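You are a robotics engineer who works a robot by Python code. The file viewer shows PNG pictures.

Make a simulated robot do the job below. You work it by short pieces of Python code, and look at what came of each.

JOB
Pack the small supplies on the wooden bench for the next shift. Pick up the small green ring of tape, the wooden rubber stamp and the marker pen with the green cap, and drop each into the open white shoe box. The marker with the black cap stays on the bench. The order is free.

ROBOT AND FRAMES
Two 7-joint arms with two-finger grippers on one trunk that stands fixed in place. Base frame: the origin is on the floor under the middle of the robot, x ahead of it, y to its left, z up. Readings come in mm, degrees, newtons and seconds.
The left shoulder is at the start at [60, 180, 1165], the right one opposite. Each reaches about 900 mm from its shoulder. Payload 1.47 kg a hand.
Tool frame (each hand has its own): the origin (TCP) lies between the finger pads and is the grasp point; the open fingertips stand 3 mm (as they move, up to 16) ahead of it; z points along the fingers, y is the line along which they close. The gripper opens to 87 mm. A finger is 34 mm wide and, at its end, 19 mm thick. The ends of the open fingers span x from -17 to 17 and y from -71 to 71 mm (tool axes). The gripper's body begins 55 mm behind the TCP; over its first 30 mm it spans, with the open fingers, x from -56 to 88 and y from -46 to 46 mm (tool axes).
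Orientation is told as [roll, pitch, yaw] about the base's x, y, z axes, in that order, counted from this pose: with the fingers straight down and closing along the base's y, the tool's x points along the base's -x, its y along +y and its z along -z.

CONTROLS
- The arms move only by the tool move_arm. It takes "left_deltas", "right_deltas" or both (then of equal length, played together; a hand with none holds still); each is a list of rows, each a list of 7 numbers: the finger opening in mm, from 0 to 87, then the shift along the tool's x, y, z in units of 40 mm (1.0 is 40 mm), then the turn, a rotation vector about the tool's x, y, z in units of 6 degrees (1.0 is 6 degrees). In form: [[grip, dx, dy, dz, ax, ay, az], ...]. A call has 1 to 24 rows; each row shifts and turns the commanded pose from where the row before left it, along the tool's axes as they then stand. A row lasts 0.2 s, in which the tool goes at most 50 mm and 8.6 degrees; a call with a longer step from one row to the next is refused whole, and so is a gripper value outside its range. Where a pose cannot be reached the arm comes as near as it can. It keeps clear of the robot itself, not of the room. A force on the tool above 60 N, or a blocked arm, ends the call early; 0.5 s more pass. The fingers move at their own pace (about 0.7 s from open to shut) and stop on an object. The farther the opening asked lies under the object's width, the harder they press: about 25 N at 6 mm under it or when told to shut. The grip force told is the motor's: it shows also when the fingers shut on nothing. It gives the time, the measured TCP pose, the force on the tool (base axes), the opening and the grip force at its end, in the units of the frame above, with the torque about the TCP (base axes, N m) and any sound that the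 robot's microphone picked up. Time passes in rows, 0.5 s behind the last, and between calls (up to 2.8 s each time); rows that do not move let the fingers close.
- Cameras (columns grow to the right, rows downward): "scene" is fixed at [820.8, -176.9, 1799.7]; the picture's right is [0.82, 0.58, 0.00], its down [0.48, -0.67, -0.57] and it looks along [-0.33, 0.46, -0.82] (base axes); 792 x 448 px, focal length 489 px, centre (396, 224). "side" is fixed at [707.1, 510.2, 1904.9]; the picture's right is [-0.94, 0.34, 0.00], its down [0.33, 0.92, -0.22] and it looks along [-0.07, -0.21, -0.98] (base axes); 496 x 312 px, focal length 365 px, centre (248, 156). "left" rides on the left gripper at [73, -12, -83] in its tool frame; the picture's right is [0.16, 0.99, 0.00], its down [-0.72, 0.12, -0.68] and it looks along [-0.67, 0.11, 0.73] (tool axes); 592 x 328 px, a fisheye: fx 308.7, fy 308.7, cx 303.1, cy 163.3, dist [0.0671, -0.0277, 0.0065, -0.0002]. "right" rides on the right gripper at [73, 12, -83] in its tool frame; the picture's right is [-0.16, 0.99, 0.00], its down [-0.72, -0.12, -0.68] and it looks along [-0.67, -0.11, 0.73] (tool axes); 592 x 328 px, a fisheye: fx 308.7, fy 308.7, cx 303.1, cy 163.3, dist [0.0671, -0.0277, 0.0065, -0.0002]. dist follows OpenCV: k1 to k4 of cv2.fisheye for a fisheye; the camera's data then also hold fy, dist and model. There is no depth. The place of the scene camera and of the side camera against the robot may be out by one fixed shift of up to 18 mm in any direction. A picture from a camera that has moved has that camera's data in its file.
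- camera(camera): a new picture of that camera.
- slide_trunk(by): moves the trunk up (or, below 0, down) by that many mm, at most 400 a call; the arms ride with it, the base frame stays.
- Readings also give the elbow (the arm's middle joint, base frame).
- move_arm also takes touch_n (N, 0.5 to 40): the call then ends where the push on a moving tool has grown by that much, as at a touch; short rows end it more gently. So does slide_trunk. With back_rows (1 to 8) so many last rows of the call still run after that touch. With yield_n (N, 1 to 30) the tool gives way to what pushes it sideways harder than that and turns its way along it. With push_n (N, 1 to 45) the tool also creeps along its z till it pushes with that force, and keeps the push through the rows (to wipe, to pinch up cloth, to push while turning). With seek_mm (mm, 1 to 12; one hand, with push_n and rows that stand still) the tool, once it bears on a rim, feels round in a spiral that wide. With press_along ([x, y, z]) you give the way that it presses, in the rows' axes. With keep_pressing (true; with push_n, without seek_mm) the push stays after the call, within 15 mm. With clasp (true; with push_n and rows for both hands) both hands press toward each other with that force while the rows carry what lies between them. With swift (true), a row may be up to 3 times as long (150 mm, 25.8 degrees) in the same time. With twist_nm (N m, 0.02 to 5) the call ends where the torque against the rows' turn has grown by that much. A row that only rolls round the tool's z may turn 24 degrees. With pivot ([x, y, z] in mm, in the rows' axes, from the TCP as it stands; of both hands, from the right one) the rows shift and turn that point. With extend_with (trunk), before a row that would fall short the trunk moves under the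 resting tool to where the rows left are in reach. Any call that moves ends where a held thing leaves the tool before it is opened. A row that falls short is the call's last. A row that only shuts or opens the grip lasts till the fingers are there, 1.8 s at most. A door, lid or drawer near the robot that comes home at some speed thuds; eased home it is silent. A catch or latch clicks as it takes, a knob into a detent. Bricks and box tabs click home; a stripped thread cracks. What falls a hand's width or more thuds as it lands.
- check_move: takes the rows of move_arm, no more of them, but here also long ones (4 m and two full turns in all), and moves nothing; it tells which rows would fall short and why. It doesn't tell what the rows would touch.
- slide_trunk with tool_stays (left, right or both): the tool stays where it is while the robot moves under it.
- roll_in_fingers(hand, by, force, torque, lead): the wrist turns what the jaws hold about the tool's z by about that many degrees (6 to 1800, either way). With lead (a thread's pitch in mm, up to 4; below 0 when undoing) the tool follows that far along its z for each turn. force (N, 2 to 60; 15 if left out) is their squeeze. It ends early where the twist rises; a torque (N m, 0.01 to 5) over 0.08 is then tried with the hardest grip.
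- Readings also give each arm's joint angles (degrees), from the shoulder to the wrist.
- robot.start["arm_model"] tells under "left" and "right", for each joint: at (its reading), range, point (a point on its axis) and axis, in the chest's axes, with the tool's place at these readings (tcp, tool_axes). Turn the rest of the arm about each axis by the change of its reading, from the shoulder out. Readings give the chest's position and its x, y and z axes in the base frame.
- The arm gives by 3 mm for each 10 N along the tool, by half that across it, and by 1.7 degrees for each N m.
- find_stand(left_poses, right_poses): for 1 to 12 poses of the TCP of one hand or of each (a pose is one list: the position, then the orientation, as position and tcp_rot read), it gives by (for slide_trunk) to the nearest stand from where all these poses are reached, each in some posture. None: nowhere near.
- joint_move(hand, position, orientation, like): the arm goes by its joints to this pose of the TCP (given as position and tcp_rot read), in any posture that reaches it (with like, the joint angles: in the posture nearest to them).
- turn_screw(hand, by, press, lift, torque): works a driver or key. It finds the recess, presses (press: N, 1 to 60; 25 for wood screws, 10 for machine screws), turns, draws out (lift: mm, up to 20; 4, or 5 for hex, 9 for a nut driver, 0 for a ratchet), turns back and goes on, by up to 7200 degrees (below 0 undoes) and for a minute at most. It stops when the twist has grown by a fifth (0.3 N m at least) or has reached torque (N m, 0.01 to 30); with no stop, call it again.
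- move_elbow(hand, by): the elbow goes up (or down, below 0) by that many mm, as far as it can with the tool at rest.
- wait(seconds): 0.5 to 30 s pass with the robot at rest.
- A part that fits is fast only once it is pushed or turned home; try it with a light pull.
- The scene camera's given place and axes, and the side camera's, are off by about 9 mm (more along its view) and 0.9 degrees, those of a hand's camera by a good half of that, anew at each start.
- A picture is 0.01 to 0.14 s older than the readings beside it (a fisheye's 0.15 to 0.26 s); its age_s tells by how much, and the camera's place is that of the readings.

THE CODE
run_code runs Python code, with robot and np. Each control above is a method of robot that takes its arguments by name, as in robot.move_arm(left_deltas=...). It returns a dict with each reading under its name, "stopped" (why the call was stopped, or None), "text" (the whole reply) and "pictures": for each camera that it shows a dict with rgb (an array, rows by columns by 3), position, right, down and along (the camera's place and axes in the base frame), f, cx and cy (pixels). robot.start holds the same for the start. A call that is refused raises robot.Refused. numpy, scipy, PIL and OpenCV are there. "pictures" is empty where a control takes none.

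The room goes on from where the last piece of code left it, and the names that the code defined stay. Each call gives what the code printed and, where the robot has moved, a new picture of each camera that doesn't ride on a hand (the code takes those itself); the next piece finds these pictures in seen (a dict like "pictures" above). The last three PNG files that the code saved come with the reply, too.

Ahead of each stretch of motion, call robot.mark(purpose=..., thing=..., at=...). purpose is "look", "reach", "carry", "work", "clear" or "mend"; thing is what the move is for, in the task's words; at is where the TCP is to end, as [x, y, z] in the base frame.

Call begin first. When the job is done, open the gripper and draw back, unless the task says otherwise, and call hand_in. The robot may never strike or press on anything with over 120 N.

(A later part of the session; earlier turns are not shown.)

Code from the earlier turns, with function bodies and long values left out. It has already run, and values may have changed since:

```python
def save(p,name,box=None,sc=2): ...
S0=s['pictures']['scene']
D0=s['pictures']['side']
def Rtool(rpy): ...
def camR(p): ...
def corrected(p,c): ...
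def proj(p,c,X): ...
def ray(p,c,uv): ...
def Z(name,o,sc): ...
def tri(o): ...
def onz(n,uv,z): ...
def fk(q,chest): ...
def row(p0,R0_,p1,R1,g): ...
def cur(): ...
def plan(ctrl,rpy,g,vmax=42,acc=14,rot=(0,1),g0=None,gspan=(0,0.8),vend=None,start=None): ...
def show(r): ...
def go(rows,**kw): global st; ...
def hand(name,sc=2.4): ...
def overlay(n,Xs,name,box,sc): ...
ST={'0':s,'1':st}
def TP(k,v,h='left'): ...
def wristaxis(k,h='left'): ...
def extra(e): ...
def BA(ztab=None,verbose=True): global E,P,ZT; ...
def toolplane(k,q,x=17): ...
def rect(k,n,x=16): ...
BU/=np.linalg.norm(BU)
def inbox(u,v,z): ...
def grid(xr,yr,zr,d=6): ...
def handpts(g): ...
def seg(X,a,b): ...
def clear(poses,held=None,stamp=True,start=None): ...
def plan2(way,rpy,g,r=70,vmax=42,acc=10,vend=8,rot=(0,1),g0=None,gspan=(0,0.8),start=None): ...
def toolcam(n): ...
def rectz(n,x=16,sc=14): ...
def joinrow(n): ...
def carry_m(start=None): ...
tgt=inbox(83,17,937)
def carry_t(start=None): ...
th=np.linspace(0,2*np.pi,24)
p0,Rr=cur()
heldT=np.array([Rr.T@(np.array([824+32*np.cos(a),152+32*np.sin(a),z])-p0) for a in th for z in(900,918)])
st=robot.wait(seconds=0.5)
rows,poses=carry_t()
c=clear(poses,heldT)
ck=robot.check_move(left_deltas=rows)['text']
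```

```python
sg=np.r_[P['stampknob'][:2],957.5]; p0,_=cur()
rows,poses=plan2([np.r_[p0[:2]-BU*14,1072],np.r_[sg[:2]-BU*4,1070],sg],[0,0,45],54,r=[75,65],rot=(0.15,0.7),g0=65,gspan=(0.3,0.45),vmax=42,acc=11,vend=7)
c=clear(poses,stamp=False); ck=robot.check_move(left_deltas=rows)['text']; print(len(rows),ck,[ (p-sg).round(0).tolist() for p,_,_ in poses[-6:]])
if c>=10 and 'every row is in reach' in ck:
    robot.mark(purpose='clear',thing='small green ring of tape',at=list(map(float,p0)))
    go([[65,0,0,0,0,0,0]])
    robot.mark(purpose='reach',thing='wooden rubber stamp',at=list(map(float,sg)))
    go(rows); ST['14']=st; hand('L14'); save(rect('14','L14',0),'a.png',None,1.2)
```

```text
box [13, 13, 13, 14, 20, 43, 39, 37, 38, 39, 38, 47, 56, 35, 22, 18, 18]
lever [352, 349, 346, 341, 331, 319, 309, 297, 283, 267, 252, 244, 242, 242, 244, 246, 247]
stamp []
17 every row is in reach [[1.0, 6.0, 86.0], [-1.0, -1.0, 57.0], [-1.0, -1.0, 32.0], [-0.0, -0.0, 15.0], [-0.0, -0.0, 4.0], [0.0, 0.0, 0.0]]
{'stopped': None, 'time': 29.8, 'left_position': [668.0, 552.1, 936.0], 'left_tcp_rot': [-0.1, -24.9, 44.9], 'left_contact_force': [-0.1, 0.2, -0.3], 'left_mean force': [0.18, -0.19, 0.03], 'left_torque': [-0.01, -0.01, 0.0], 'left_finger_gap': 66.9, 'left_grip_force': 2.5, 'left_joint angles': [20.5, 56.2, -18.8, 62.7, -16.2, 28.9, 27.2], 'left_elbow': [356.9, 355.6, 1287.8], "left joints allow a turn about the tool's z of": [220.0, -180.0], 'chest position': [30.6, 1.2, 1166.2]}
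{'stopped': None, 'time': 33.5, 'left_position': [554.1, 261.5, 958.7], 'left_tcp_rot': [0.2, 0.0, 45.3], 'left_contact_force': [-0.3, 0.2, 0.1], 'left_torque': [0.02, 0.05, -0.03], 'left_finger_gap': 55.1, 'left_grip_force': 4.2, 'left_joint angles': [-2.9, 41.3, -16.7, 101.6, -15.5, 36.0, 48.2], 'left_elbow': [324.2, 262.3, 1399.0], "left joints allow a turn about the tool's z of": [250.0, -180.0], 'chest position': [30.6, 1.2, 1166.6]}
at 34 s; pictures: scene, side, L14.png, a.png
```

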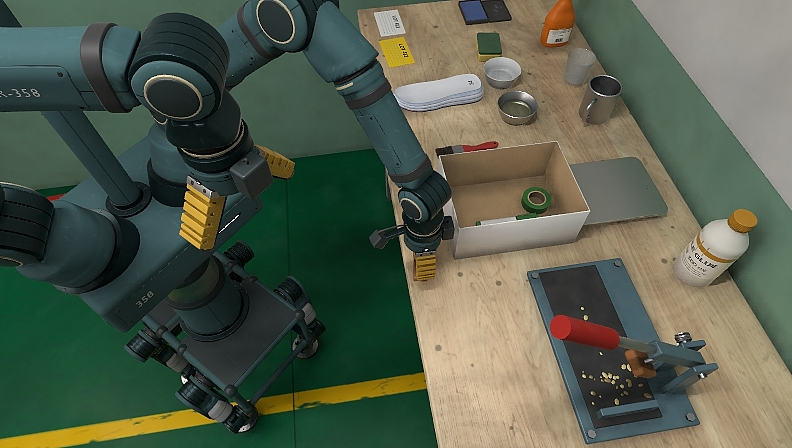

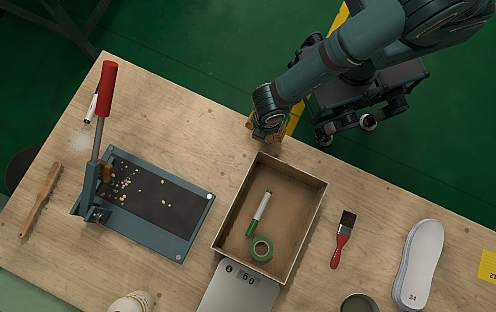

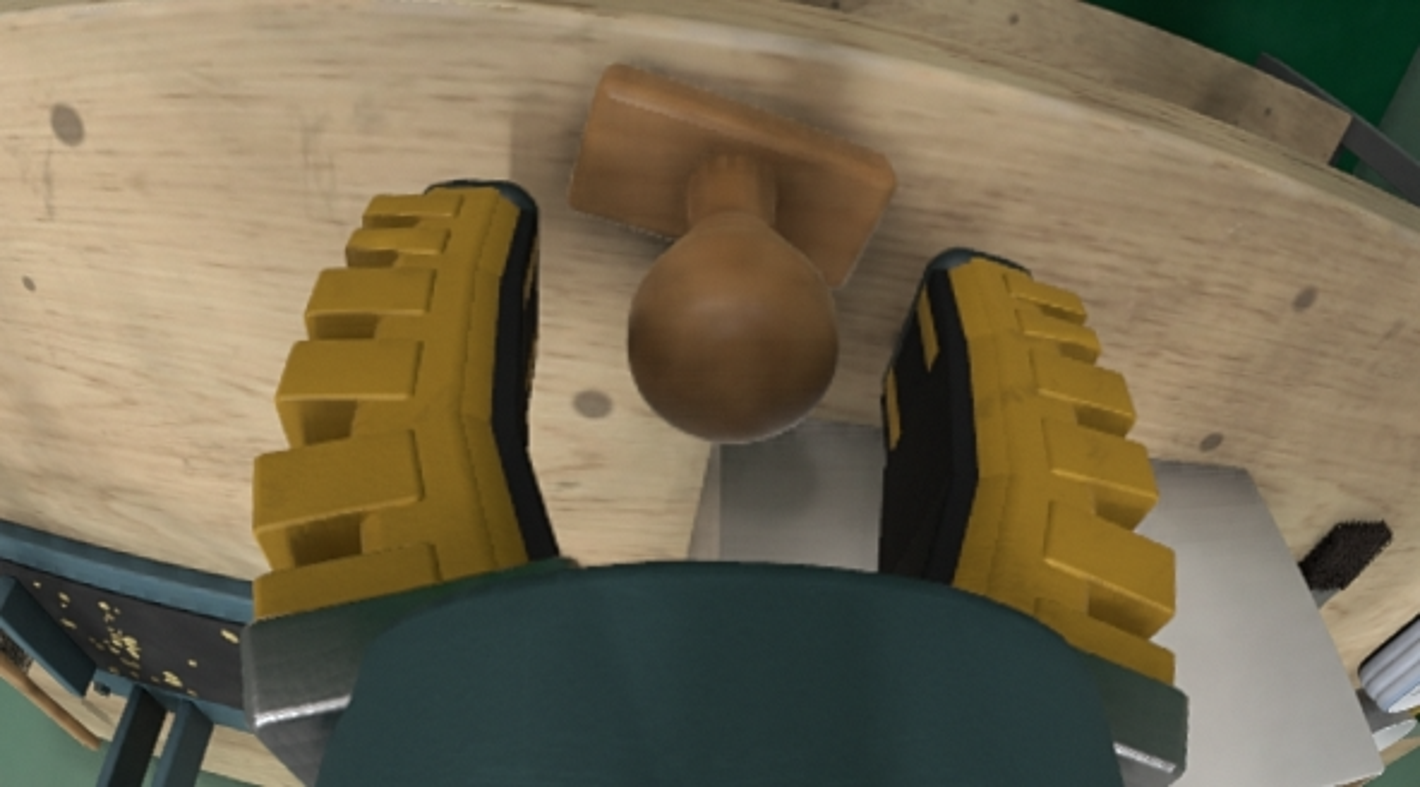

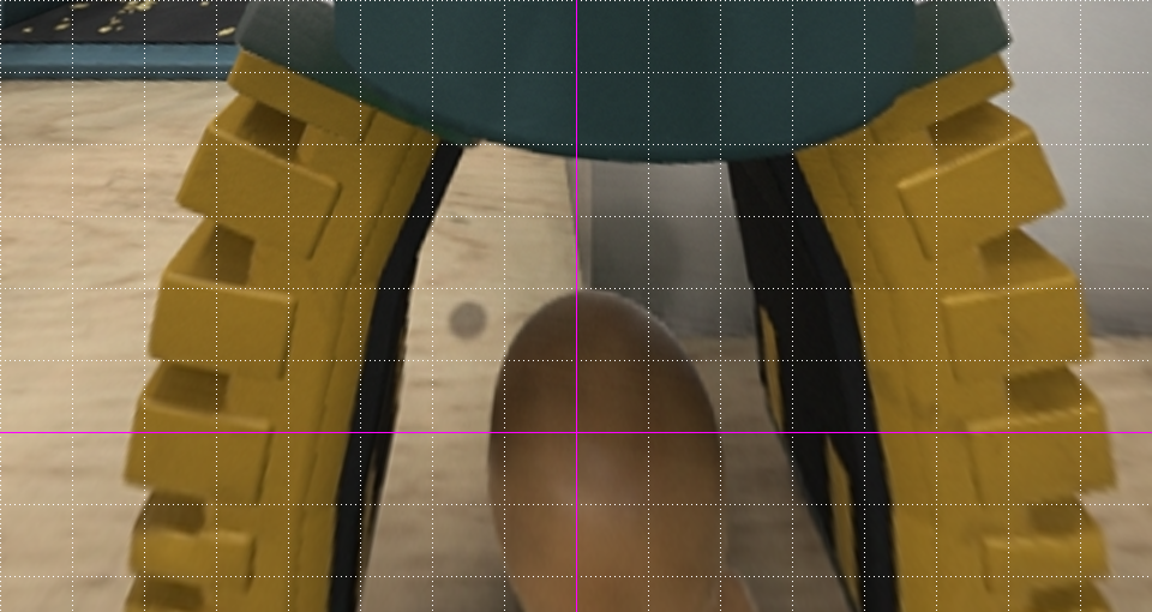

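```python
robot.mark(purpose='reach',thing='wooden rubber stamp',at=[552.2,263.4,956.5])
go([[24,0,2.7/40,2/40,0,0,0]]+[[24,0,0,0,0,0,0]]*3); ST['15']=st; hand('L15')
```

```text
{'stopped': None, 'time': 34.4, 'left_position': [551.3, 264.8, 958.6], 'left_tcp_rot': [0.2, 0.0, 45.3], 'left_contact_force': [-0.6, -0.2, -0.2], 'left_mean force': [0.0, 0.04, 0.26], 'left_torque': [-0.01, 0.0, -0.03], 'left_finger_gap': 26.0, 'left_grip_force': 5.0, 'left_joint angles': [-2.7, 41.2, -16.7, 101.9, -15.5, 35.7, 48.1], 'left_elbow': [328.1, 261.5, 1401.3], "left joints allow a turn about the tool's z of": [250.0, -180.0], 'chest position': [30.6, 1.2, 1166.6]}
at 34 s; pictures: scene, side, L15.png
```

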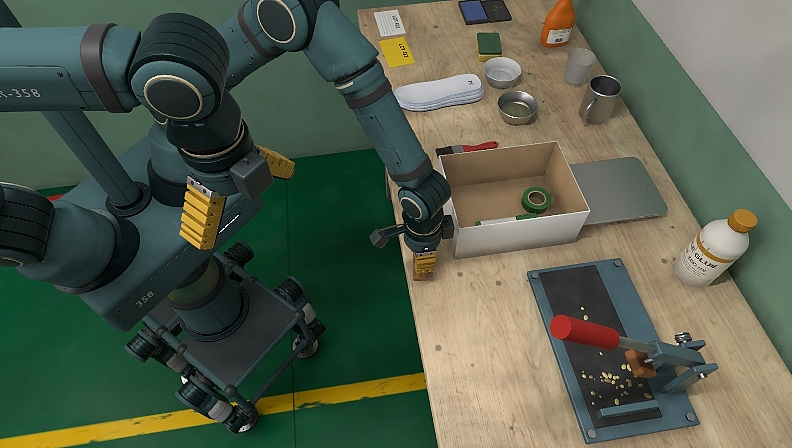

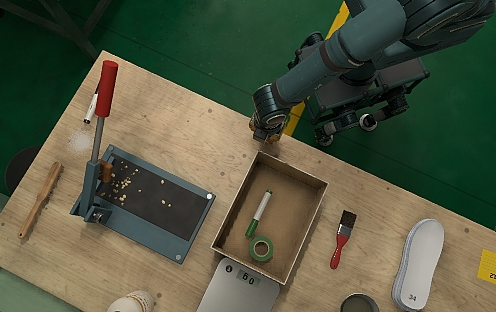

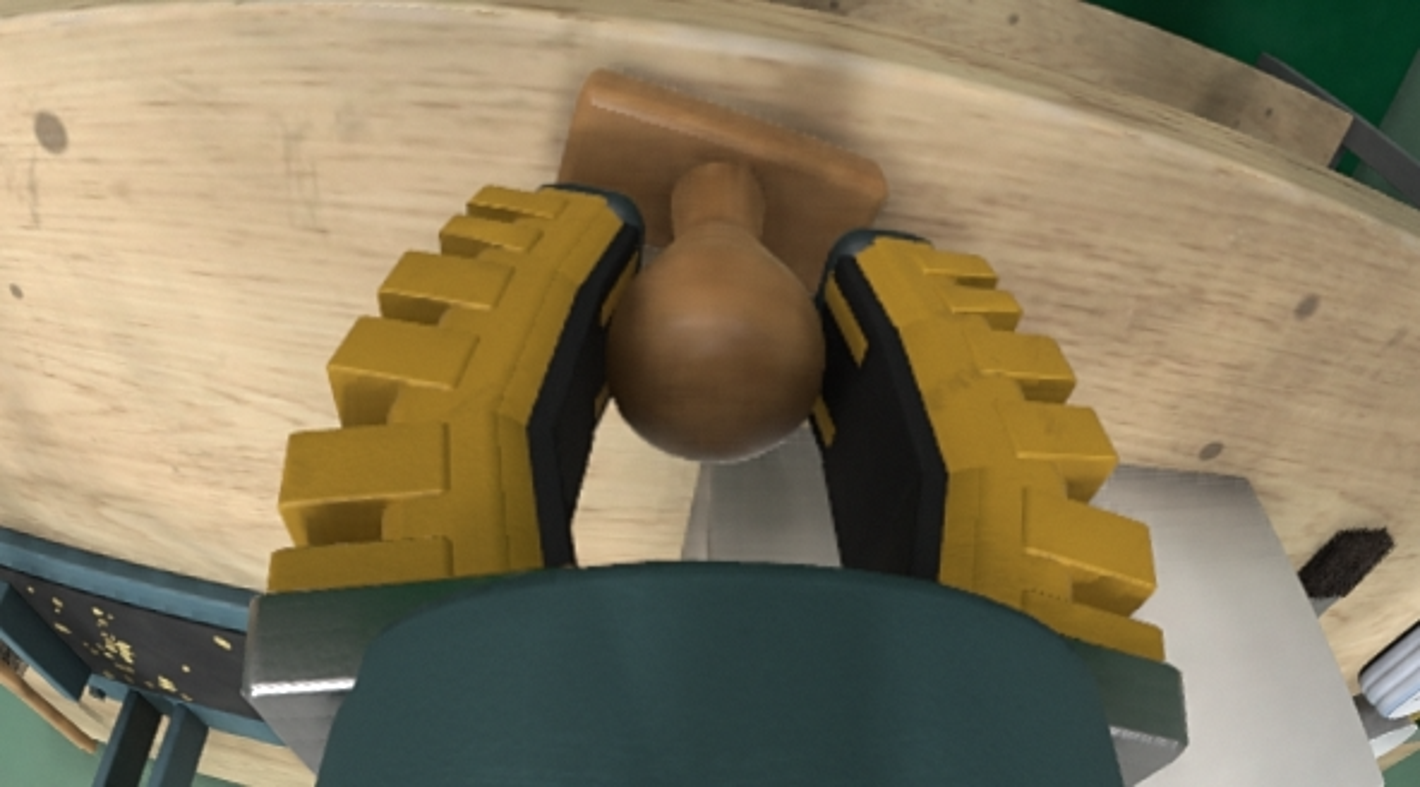

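```python
go([[20,0,0,0,0,0,0]]*3); ST['16']=st; hand('L16')
p0,Rr=cur(); tgt=inbox(-8,28,p0[2]+4.5)
rows,poses=plan2([np.r_[p0[:2]-BU*2,1108],np.r_[tgt[:2],1108],tgt],[0,0,45],20,r=[65,70],vmax=40,acc=9,vend=7)
c=clear(poses,grid((-20,20),(-33,33),(38,60)),stamp=False); ck=robot.check_move(left_deltas=rows)['text']; print(len(rows),ck,tgt)
if c>=10 and 'every row is in reach' in ck and st['left_grip_force']>9 and st['left_finger_gap']>22.5:
    robot.mark(purpose='carry',thing='wooden rubber stamp',at=list(map(float,tgt)))
    go(rows); ST['17']=st; hand('L17')
```

```text
{'stopped': None, 'time': 35.6, 'left_position': [551.3, 264.8, 958.4], 'left_tcp_rot': [0.2, 0.0, 45.3], 'left_contact_force': [0.3, -0.5, -0.3], 'left_mean force': [-0.06, 0.24, 0.02], 'left_torque': [-0.01, -0.01, 0.04], 'left_finger_gap': 25.0, 'left_grip_force': 14.7, 'left_joint angles': [-2.7, 41.2, -16.7, 101.9, -15.5, 35.7, 48.1], 'left_elbow': [328.1, 261.5, 1401.3], "left joints allow a turn about the tool's z of": [250.0, -180.0], 'chest position': [30.6, 1.2, 1166.6]}
box [17, 21, 35, 55, 51, 39, 32, 31, 33, 53, 42, 29, 19, 19, 19, 19, 19]
lever [248, 245, 243, 243, 244, 251, 266, 287, 309, 330, 351, 364, 369, 370, 370, 370, 370]
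stamp []
17 every row is in reach [596.5939991  496.24974792 962.9       ]
{'stopped': None, 'time': 39.3, 'left_position': [597.5, 495.8, 961.1], 'left_tcp_rot': [-0.4, -0.2, 44.8], 'left_contact_force': [-0.8, 0.0, 1.2], 'left_torque': [0.01, -0.01, 0.03], 'left_finger_gap': 24.5, 'left_grip_force': 14.7, 'left_joint angles': [20.9, 49.6, -15.7, 67.8, -6.3, 53.4, 17.9], 'left_elbow': [338.5, 359.4, 1319.8], "left joints allow a turn about the tool's z of": [210.0, -180.0], 'chest position': [30.5, 1.2, 1166.6]}
at 39 s; pictures: scene, side, L16.png, L17.png
```

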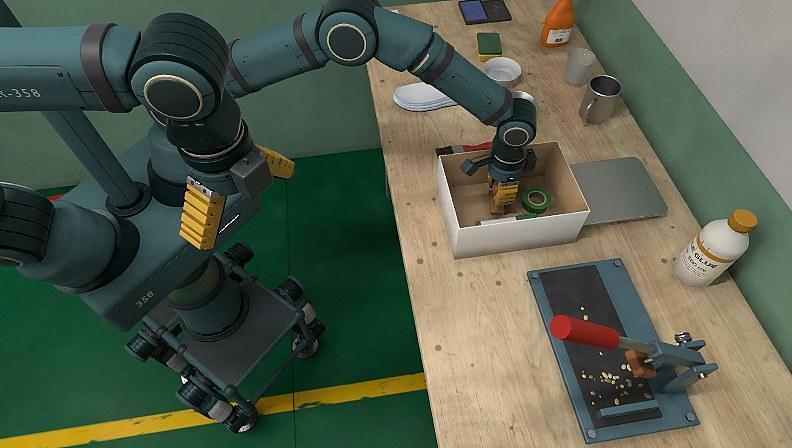

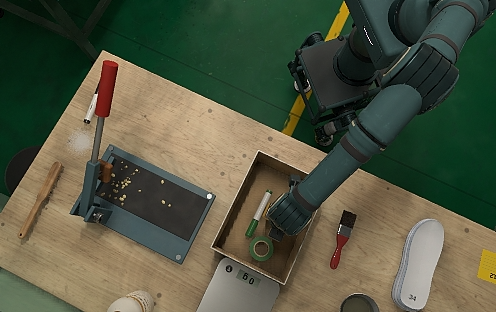

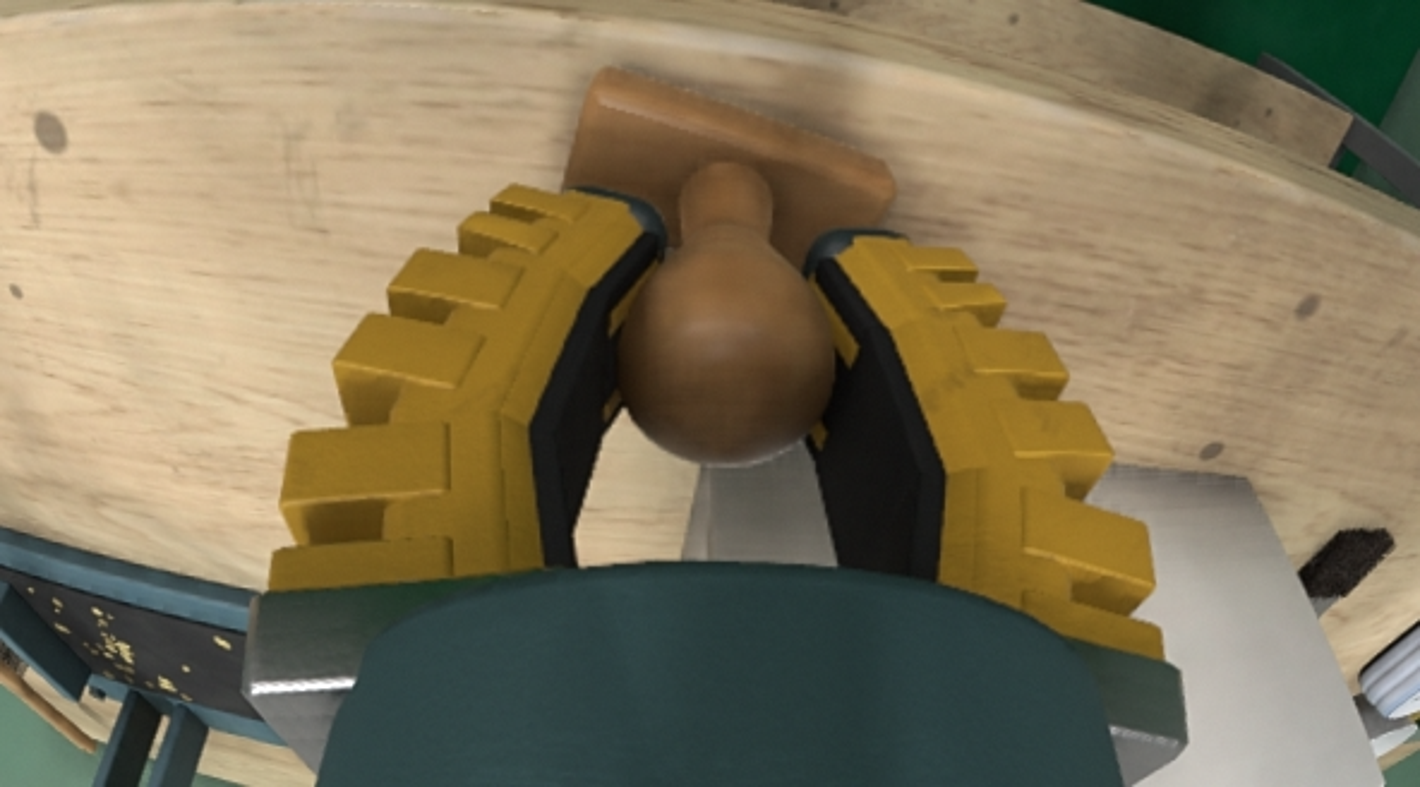

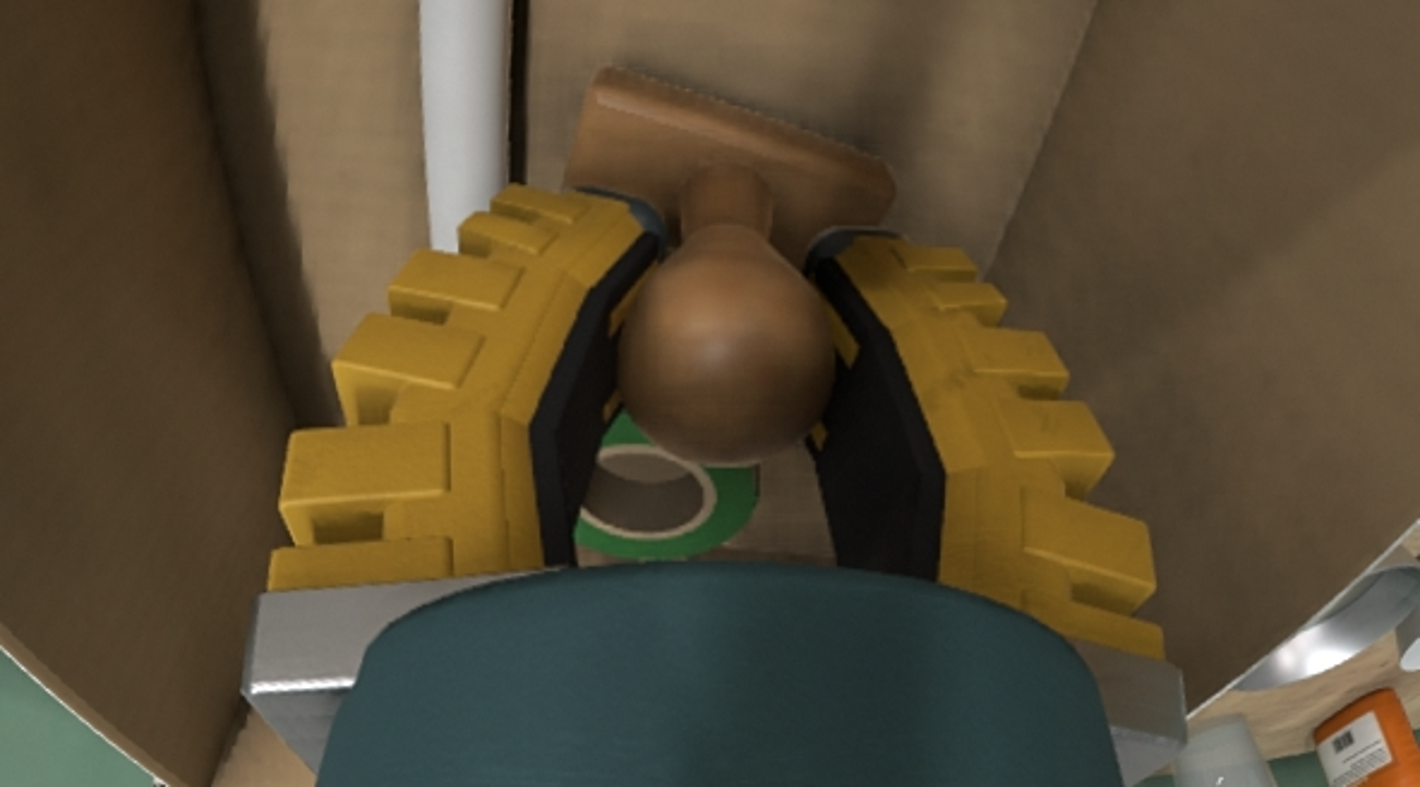

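```python
p0,Rr=cur(); end=np.array([500.,435,1190])
rows,poses=plan2([np.r_[p0[:2],1130],end],None,87,r=85,g0=45,gspan=(0.42,0.9),vmax=40,acc=9,vend=10)
c=clear(poses,stamp=False); ck=robot.check_move(left_deltas=rows)['text']; print(len(rows),ck)
if c>=10 and 'every row is in reach' in ck:
    robot.mark(purpose='clear',thing='wooden rubber stamp',at=list(map(float,end)))
    go([[45,0,0,0,0,0,0]])
    if st['left_finger_gap']>38: go(rows)
SF=robot.camera(camera='scene')['pictures']['scene']; DF=robot.camera(camera='side')['pictures']['side']
save(np.hstack([S0['rgb'][:,350:],SF['rgb'][:,350:]]),'a.png',None,1.7)
save(np.vstack([D0['rgb'],DF['rgb']]),'b.png',None,2.2)
```

```text
box [15, 15, 15, 15, 32, 67, 100, 126, 142, 152, 157]
lever [370, 370, 369, 367, 365, 359, 354, 352, 354, 358, 360]
stamp []
11 every row is in reach
{'stopped': None, 'time': 40.5, 'left_position': [597.3, 496.0, 960.8], 'left_tcp_rot': [-0.3, -0.1, 44.8], 'left_contact_force': [0.0, -0.4, 0.6], 'left_mean force': [-0.06, -0.14, 0.63], 'left_torque': [0.0, -0.02, 0.01], 'left_finger_gap': 46.2, 'left_grip_force': 4.7, 'left_joint angles': [20.9, 49.5, -15.7, 67.8, -6.3, 53.4, 17.9], 'left_elbow': [338.5, 359.4, 1319.8], "left joints allow a turn about the tool's z of": [210.0, -180.0], 'chest position': [30.6, 1.2, 1166.6]}
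{'stopped': None, 'time': 43.2, 'left_position': [500.5, 435.0, 1190.0], 'left_tcp_rot': [-0.4, 0.1, 44.9], 'left_contact_force': [0.7, 0.4, 0.1], 'left_torque': [-0.02, 0.02, -0.01], 'left_finger_gap': 87.1, 'left_grip_force': 0.0, 'left_joint angles': [6.3, 16.6, -18.4, 88.5, -13.7, 67.9, 25.5], 'left_elbow': [197.2, 321.7, 1475.4], "left joints allow a turn about the tool's z of": [210.0, -200.0], 'chest position': [30.4, 1.2, 1166.6]}
at 43 s; pictures: scene, side, a.png, b.png
```

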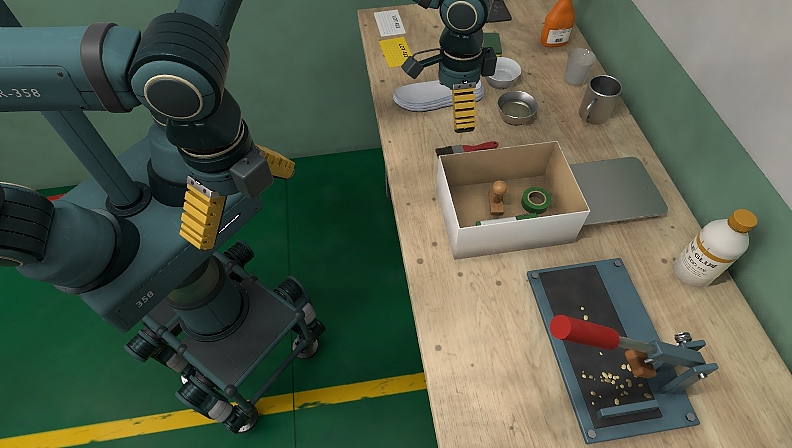

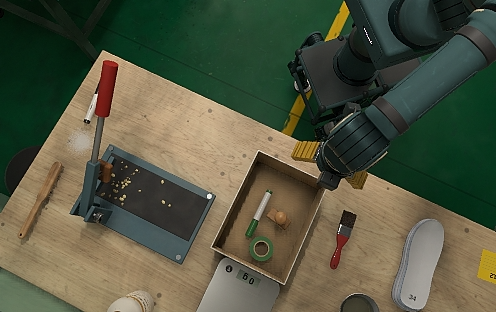

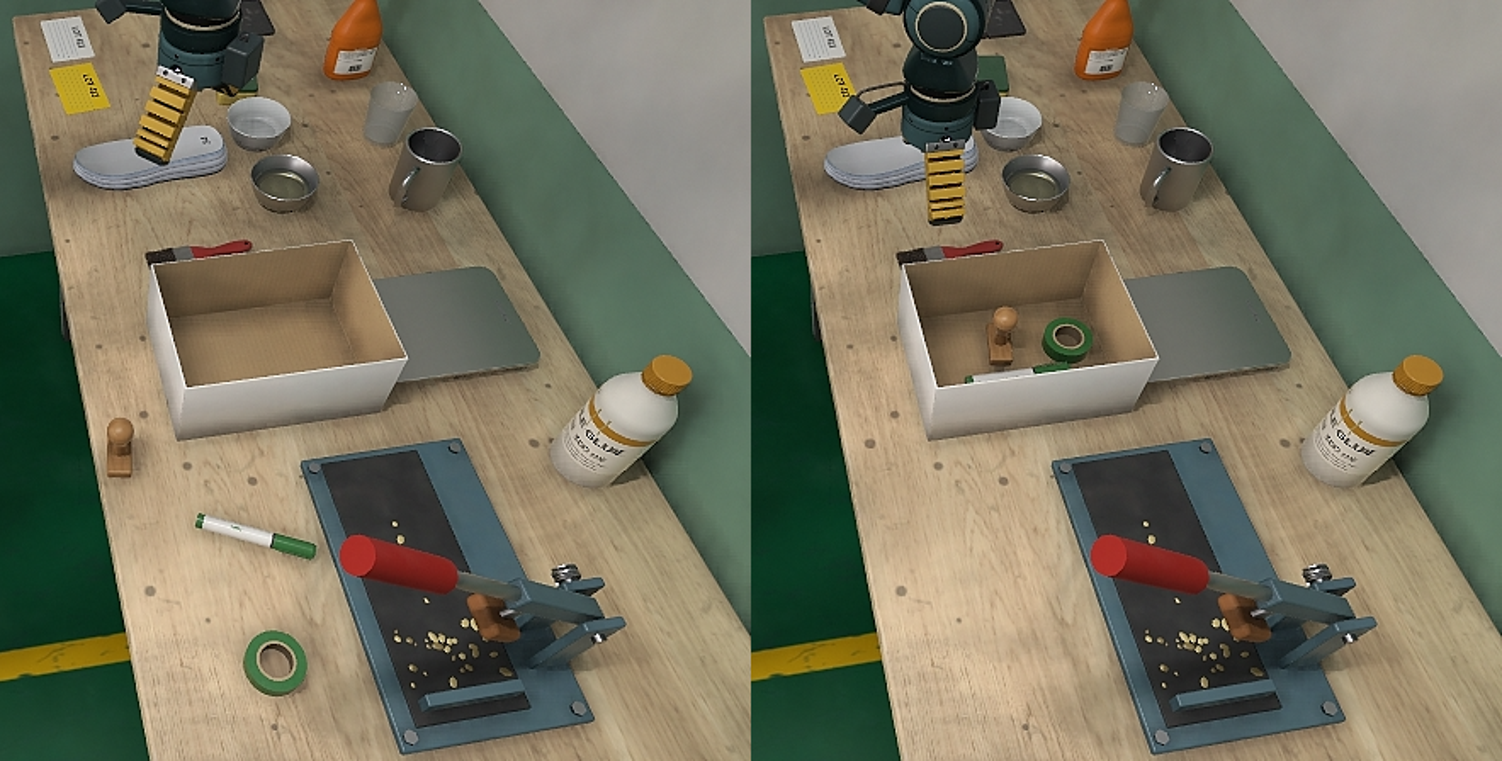

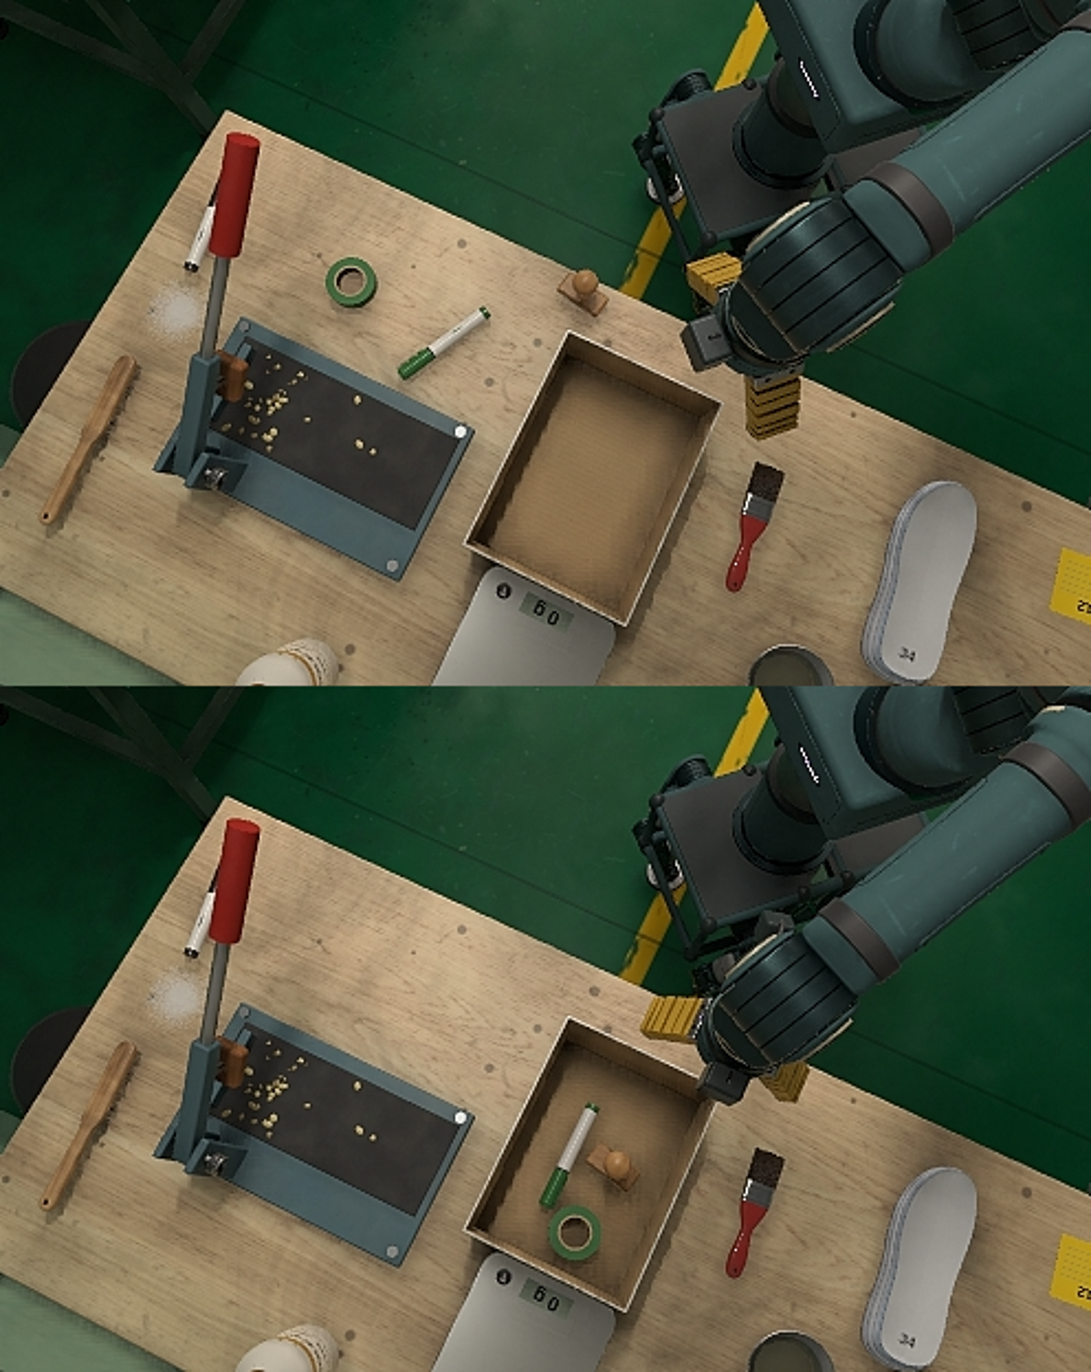

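Request:
hand_in()

```text
Handed in.
```

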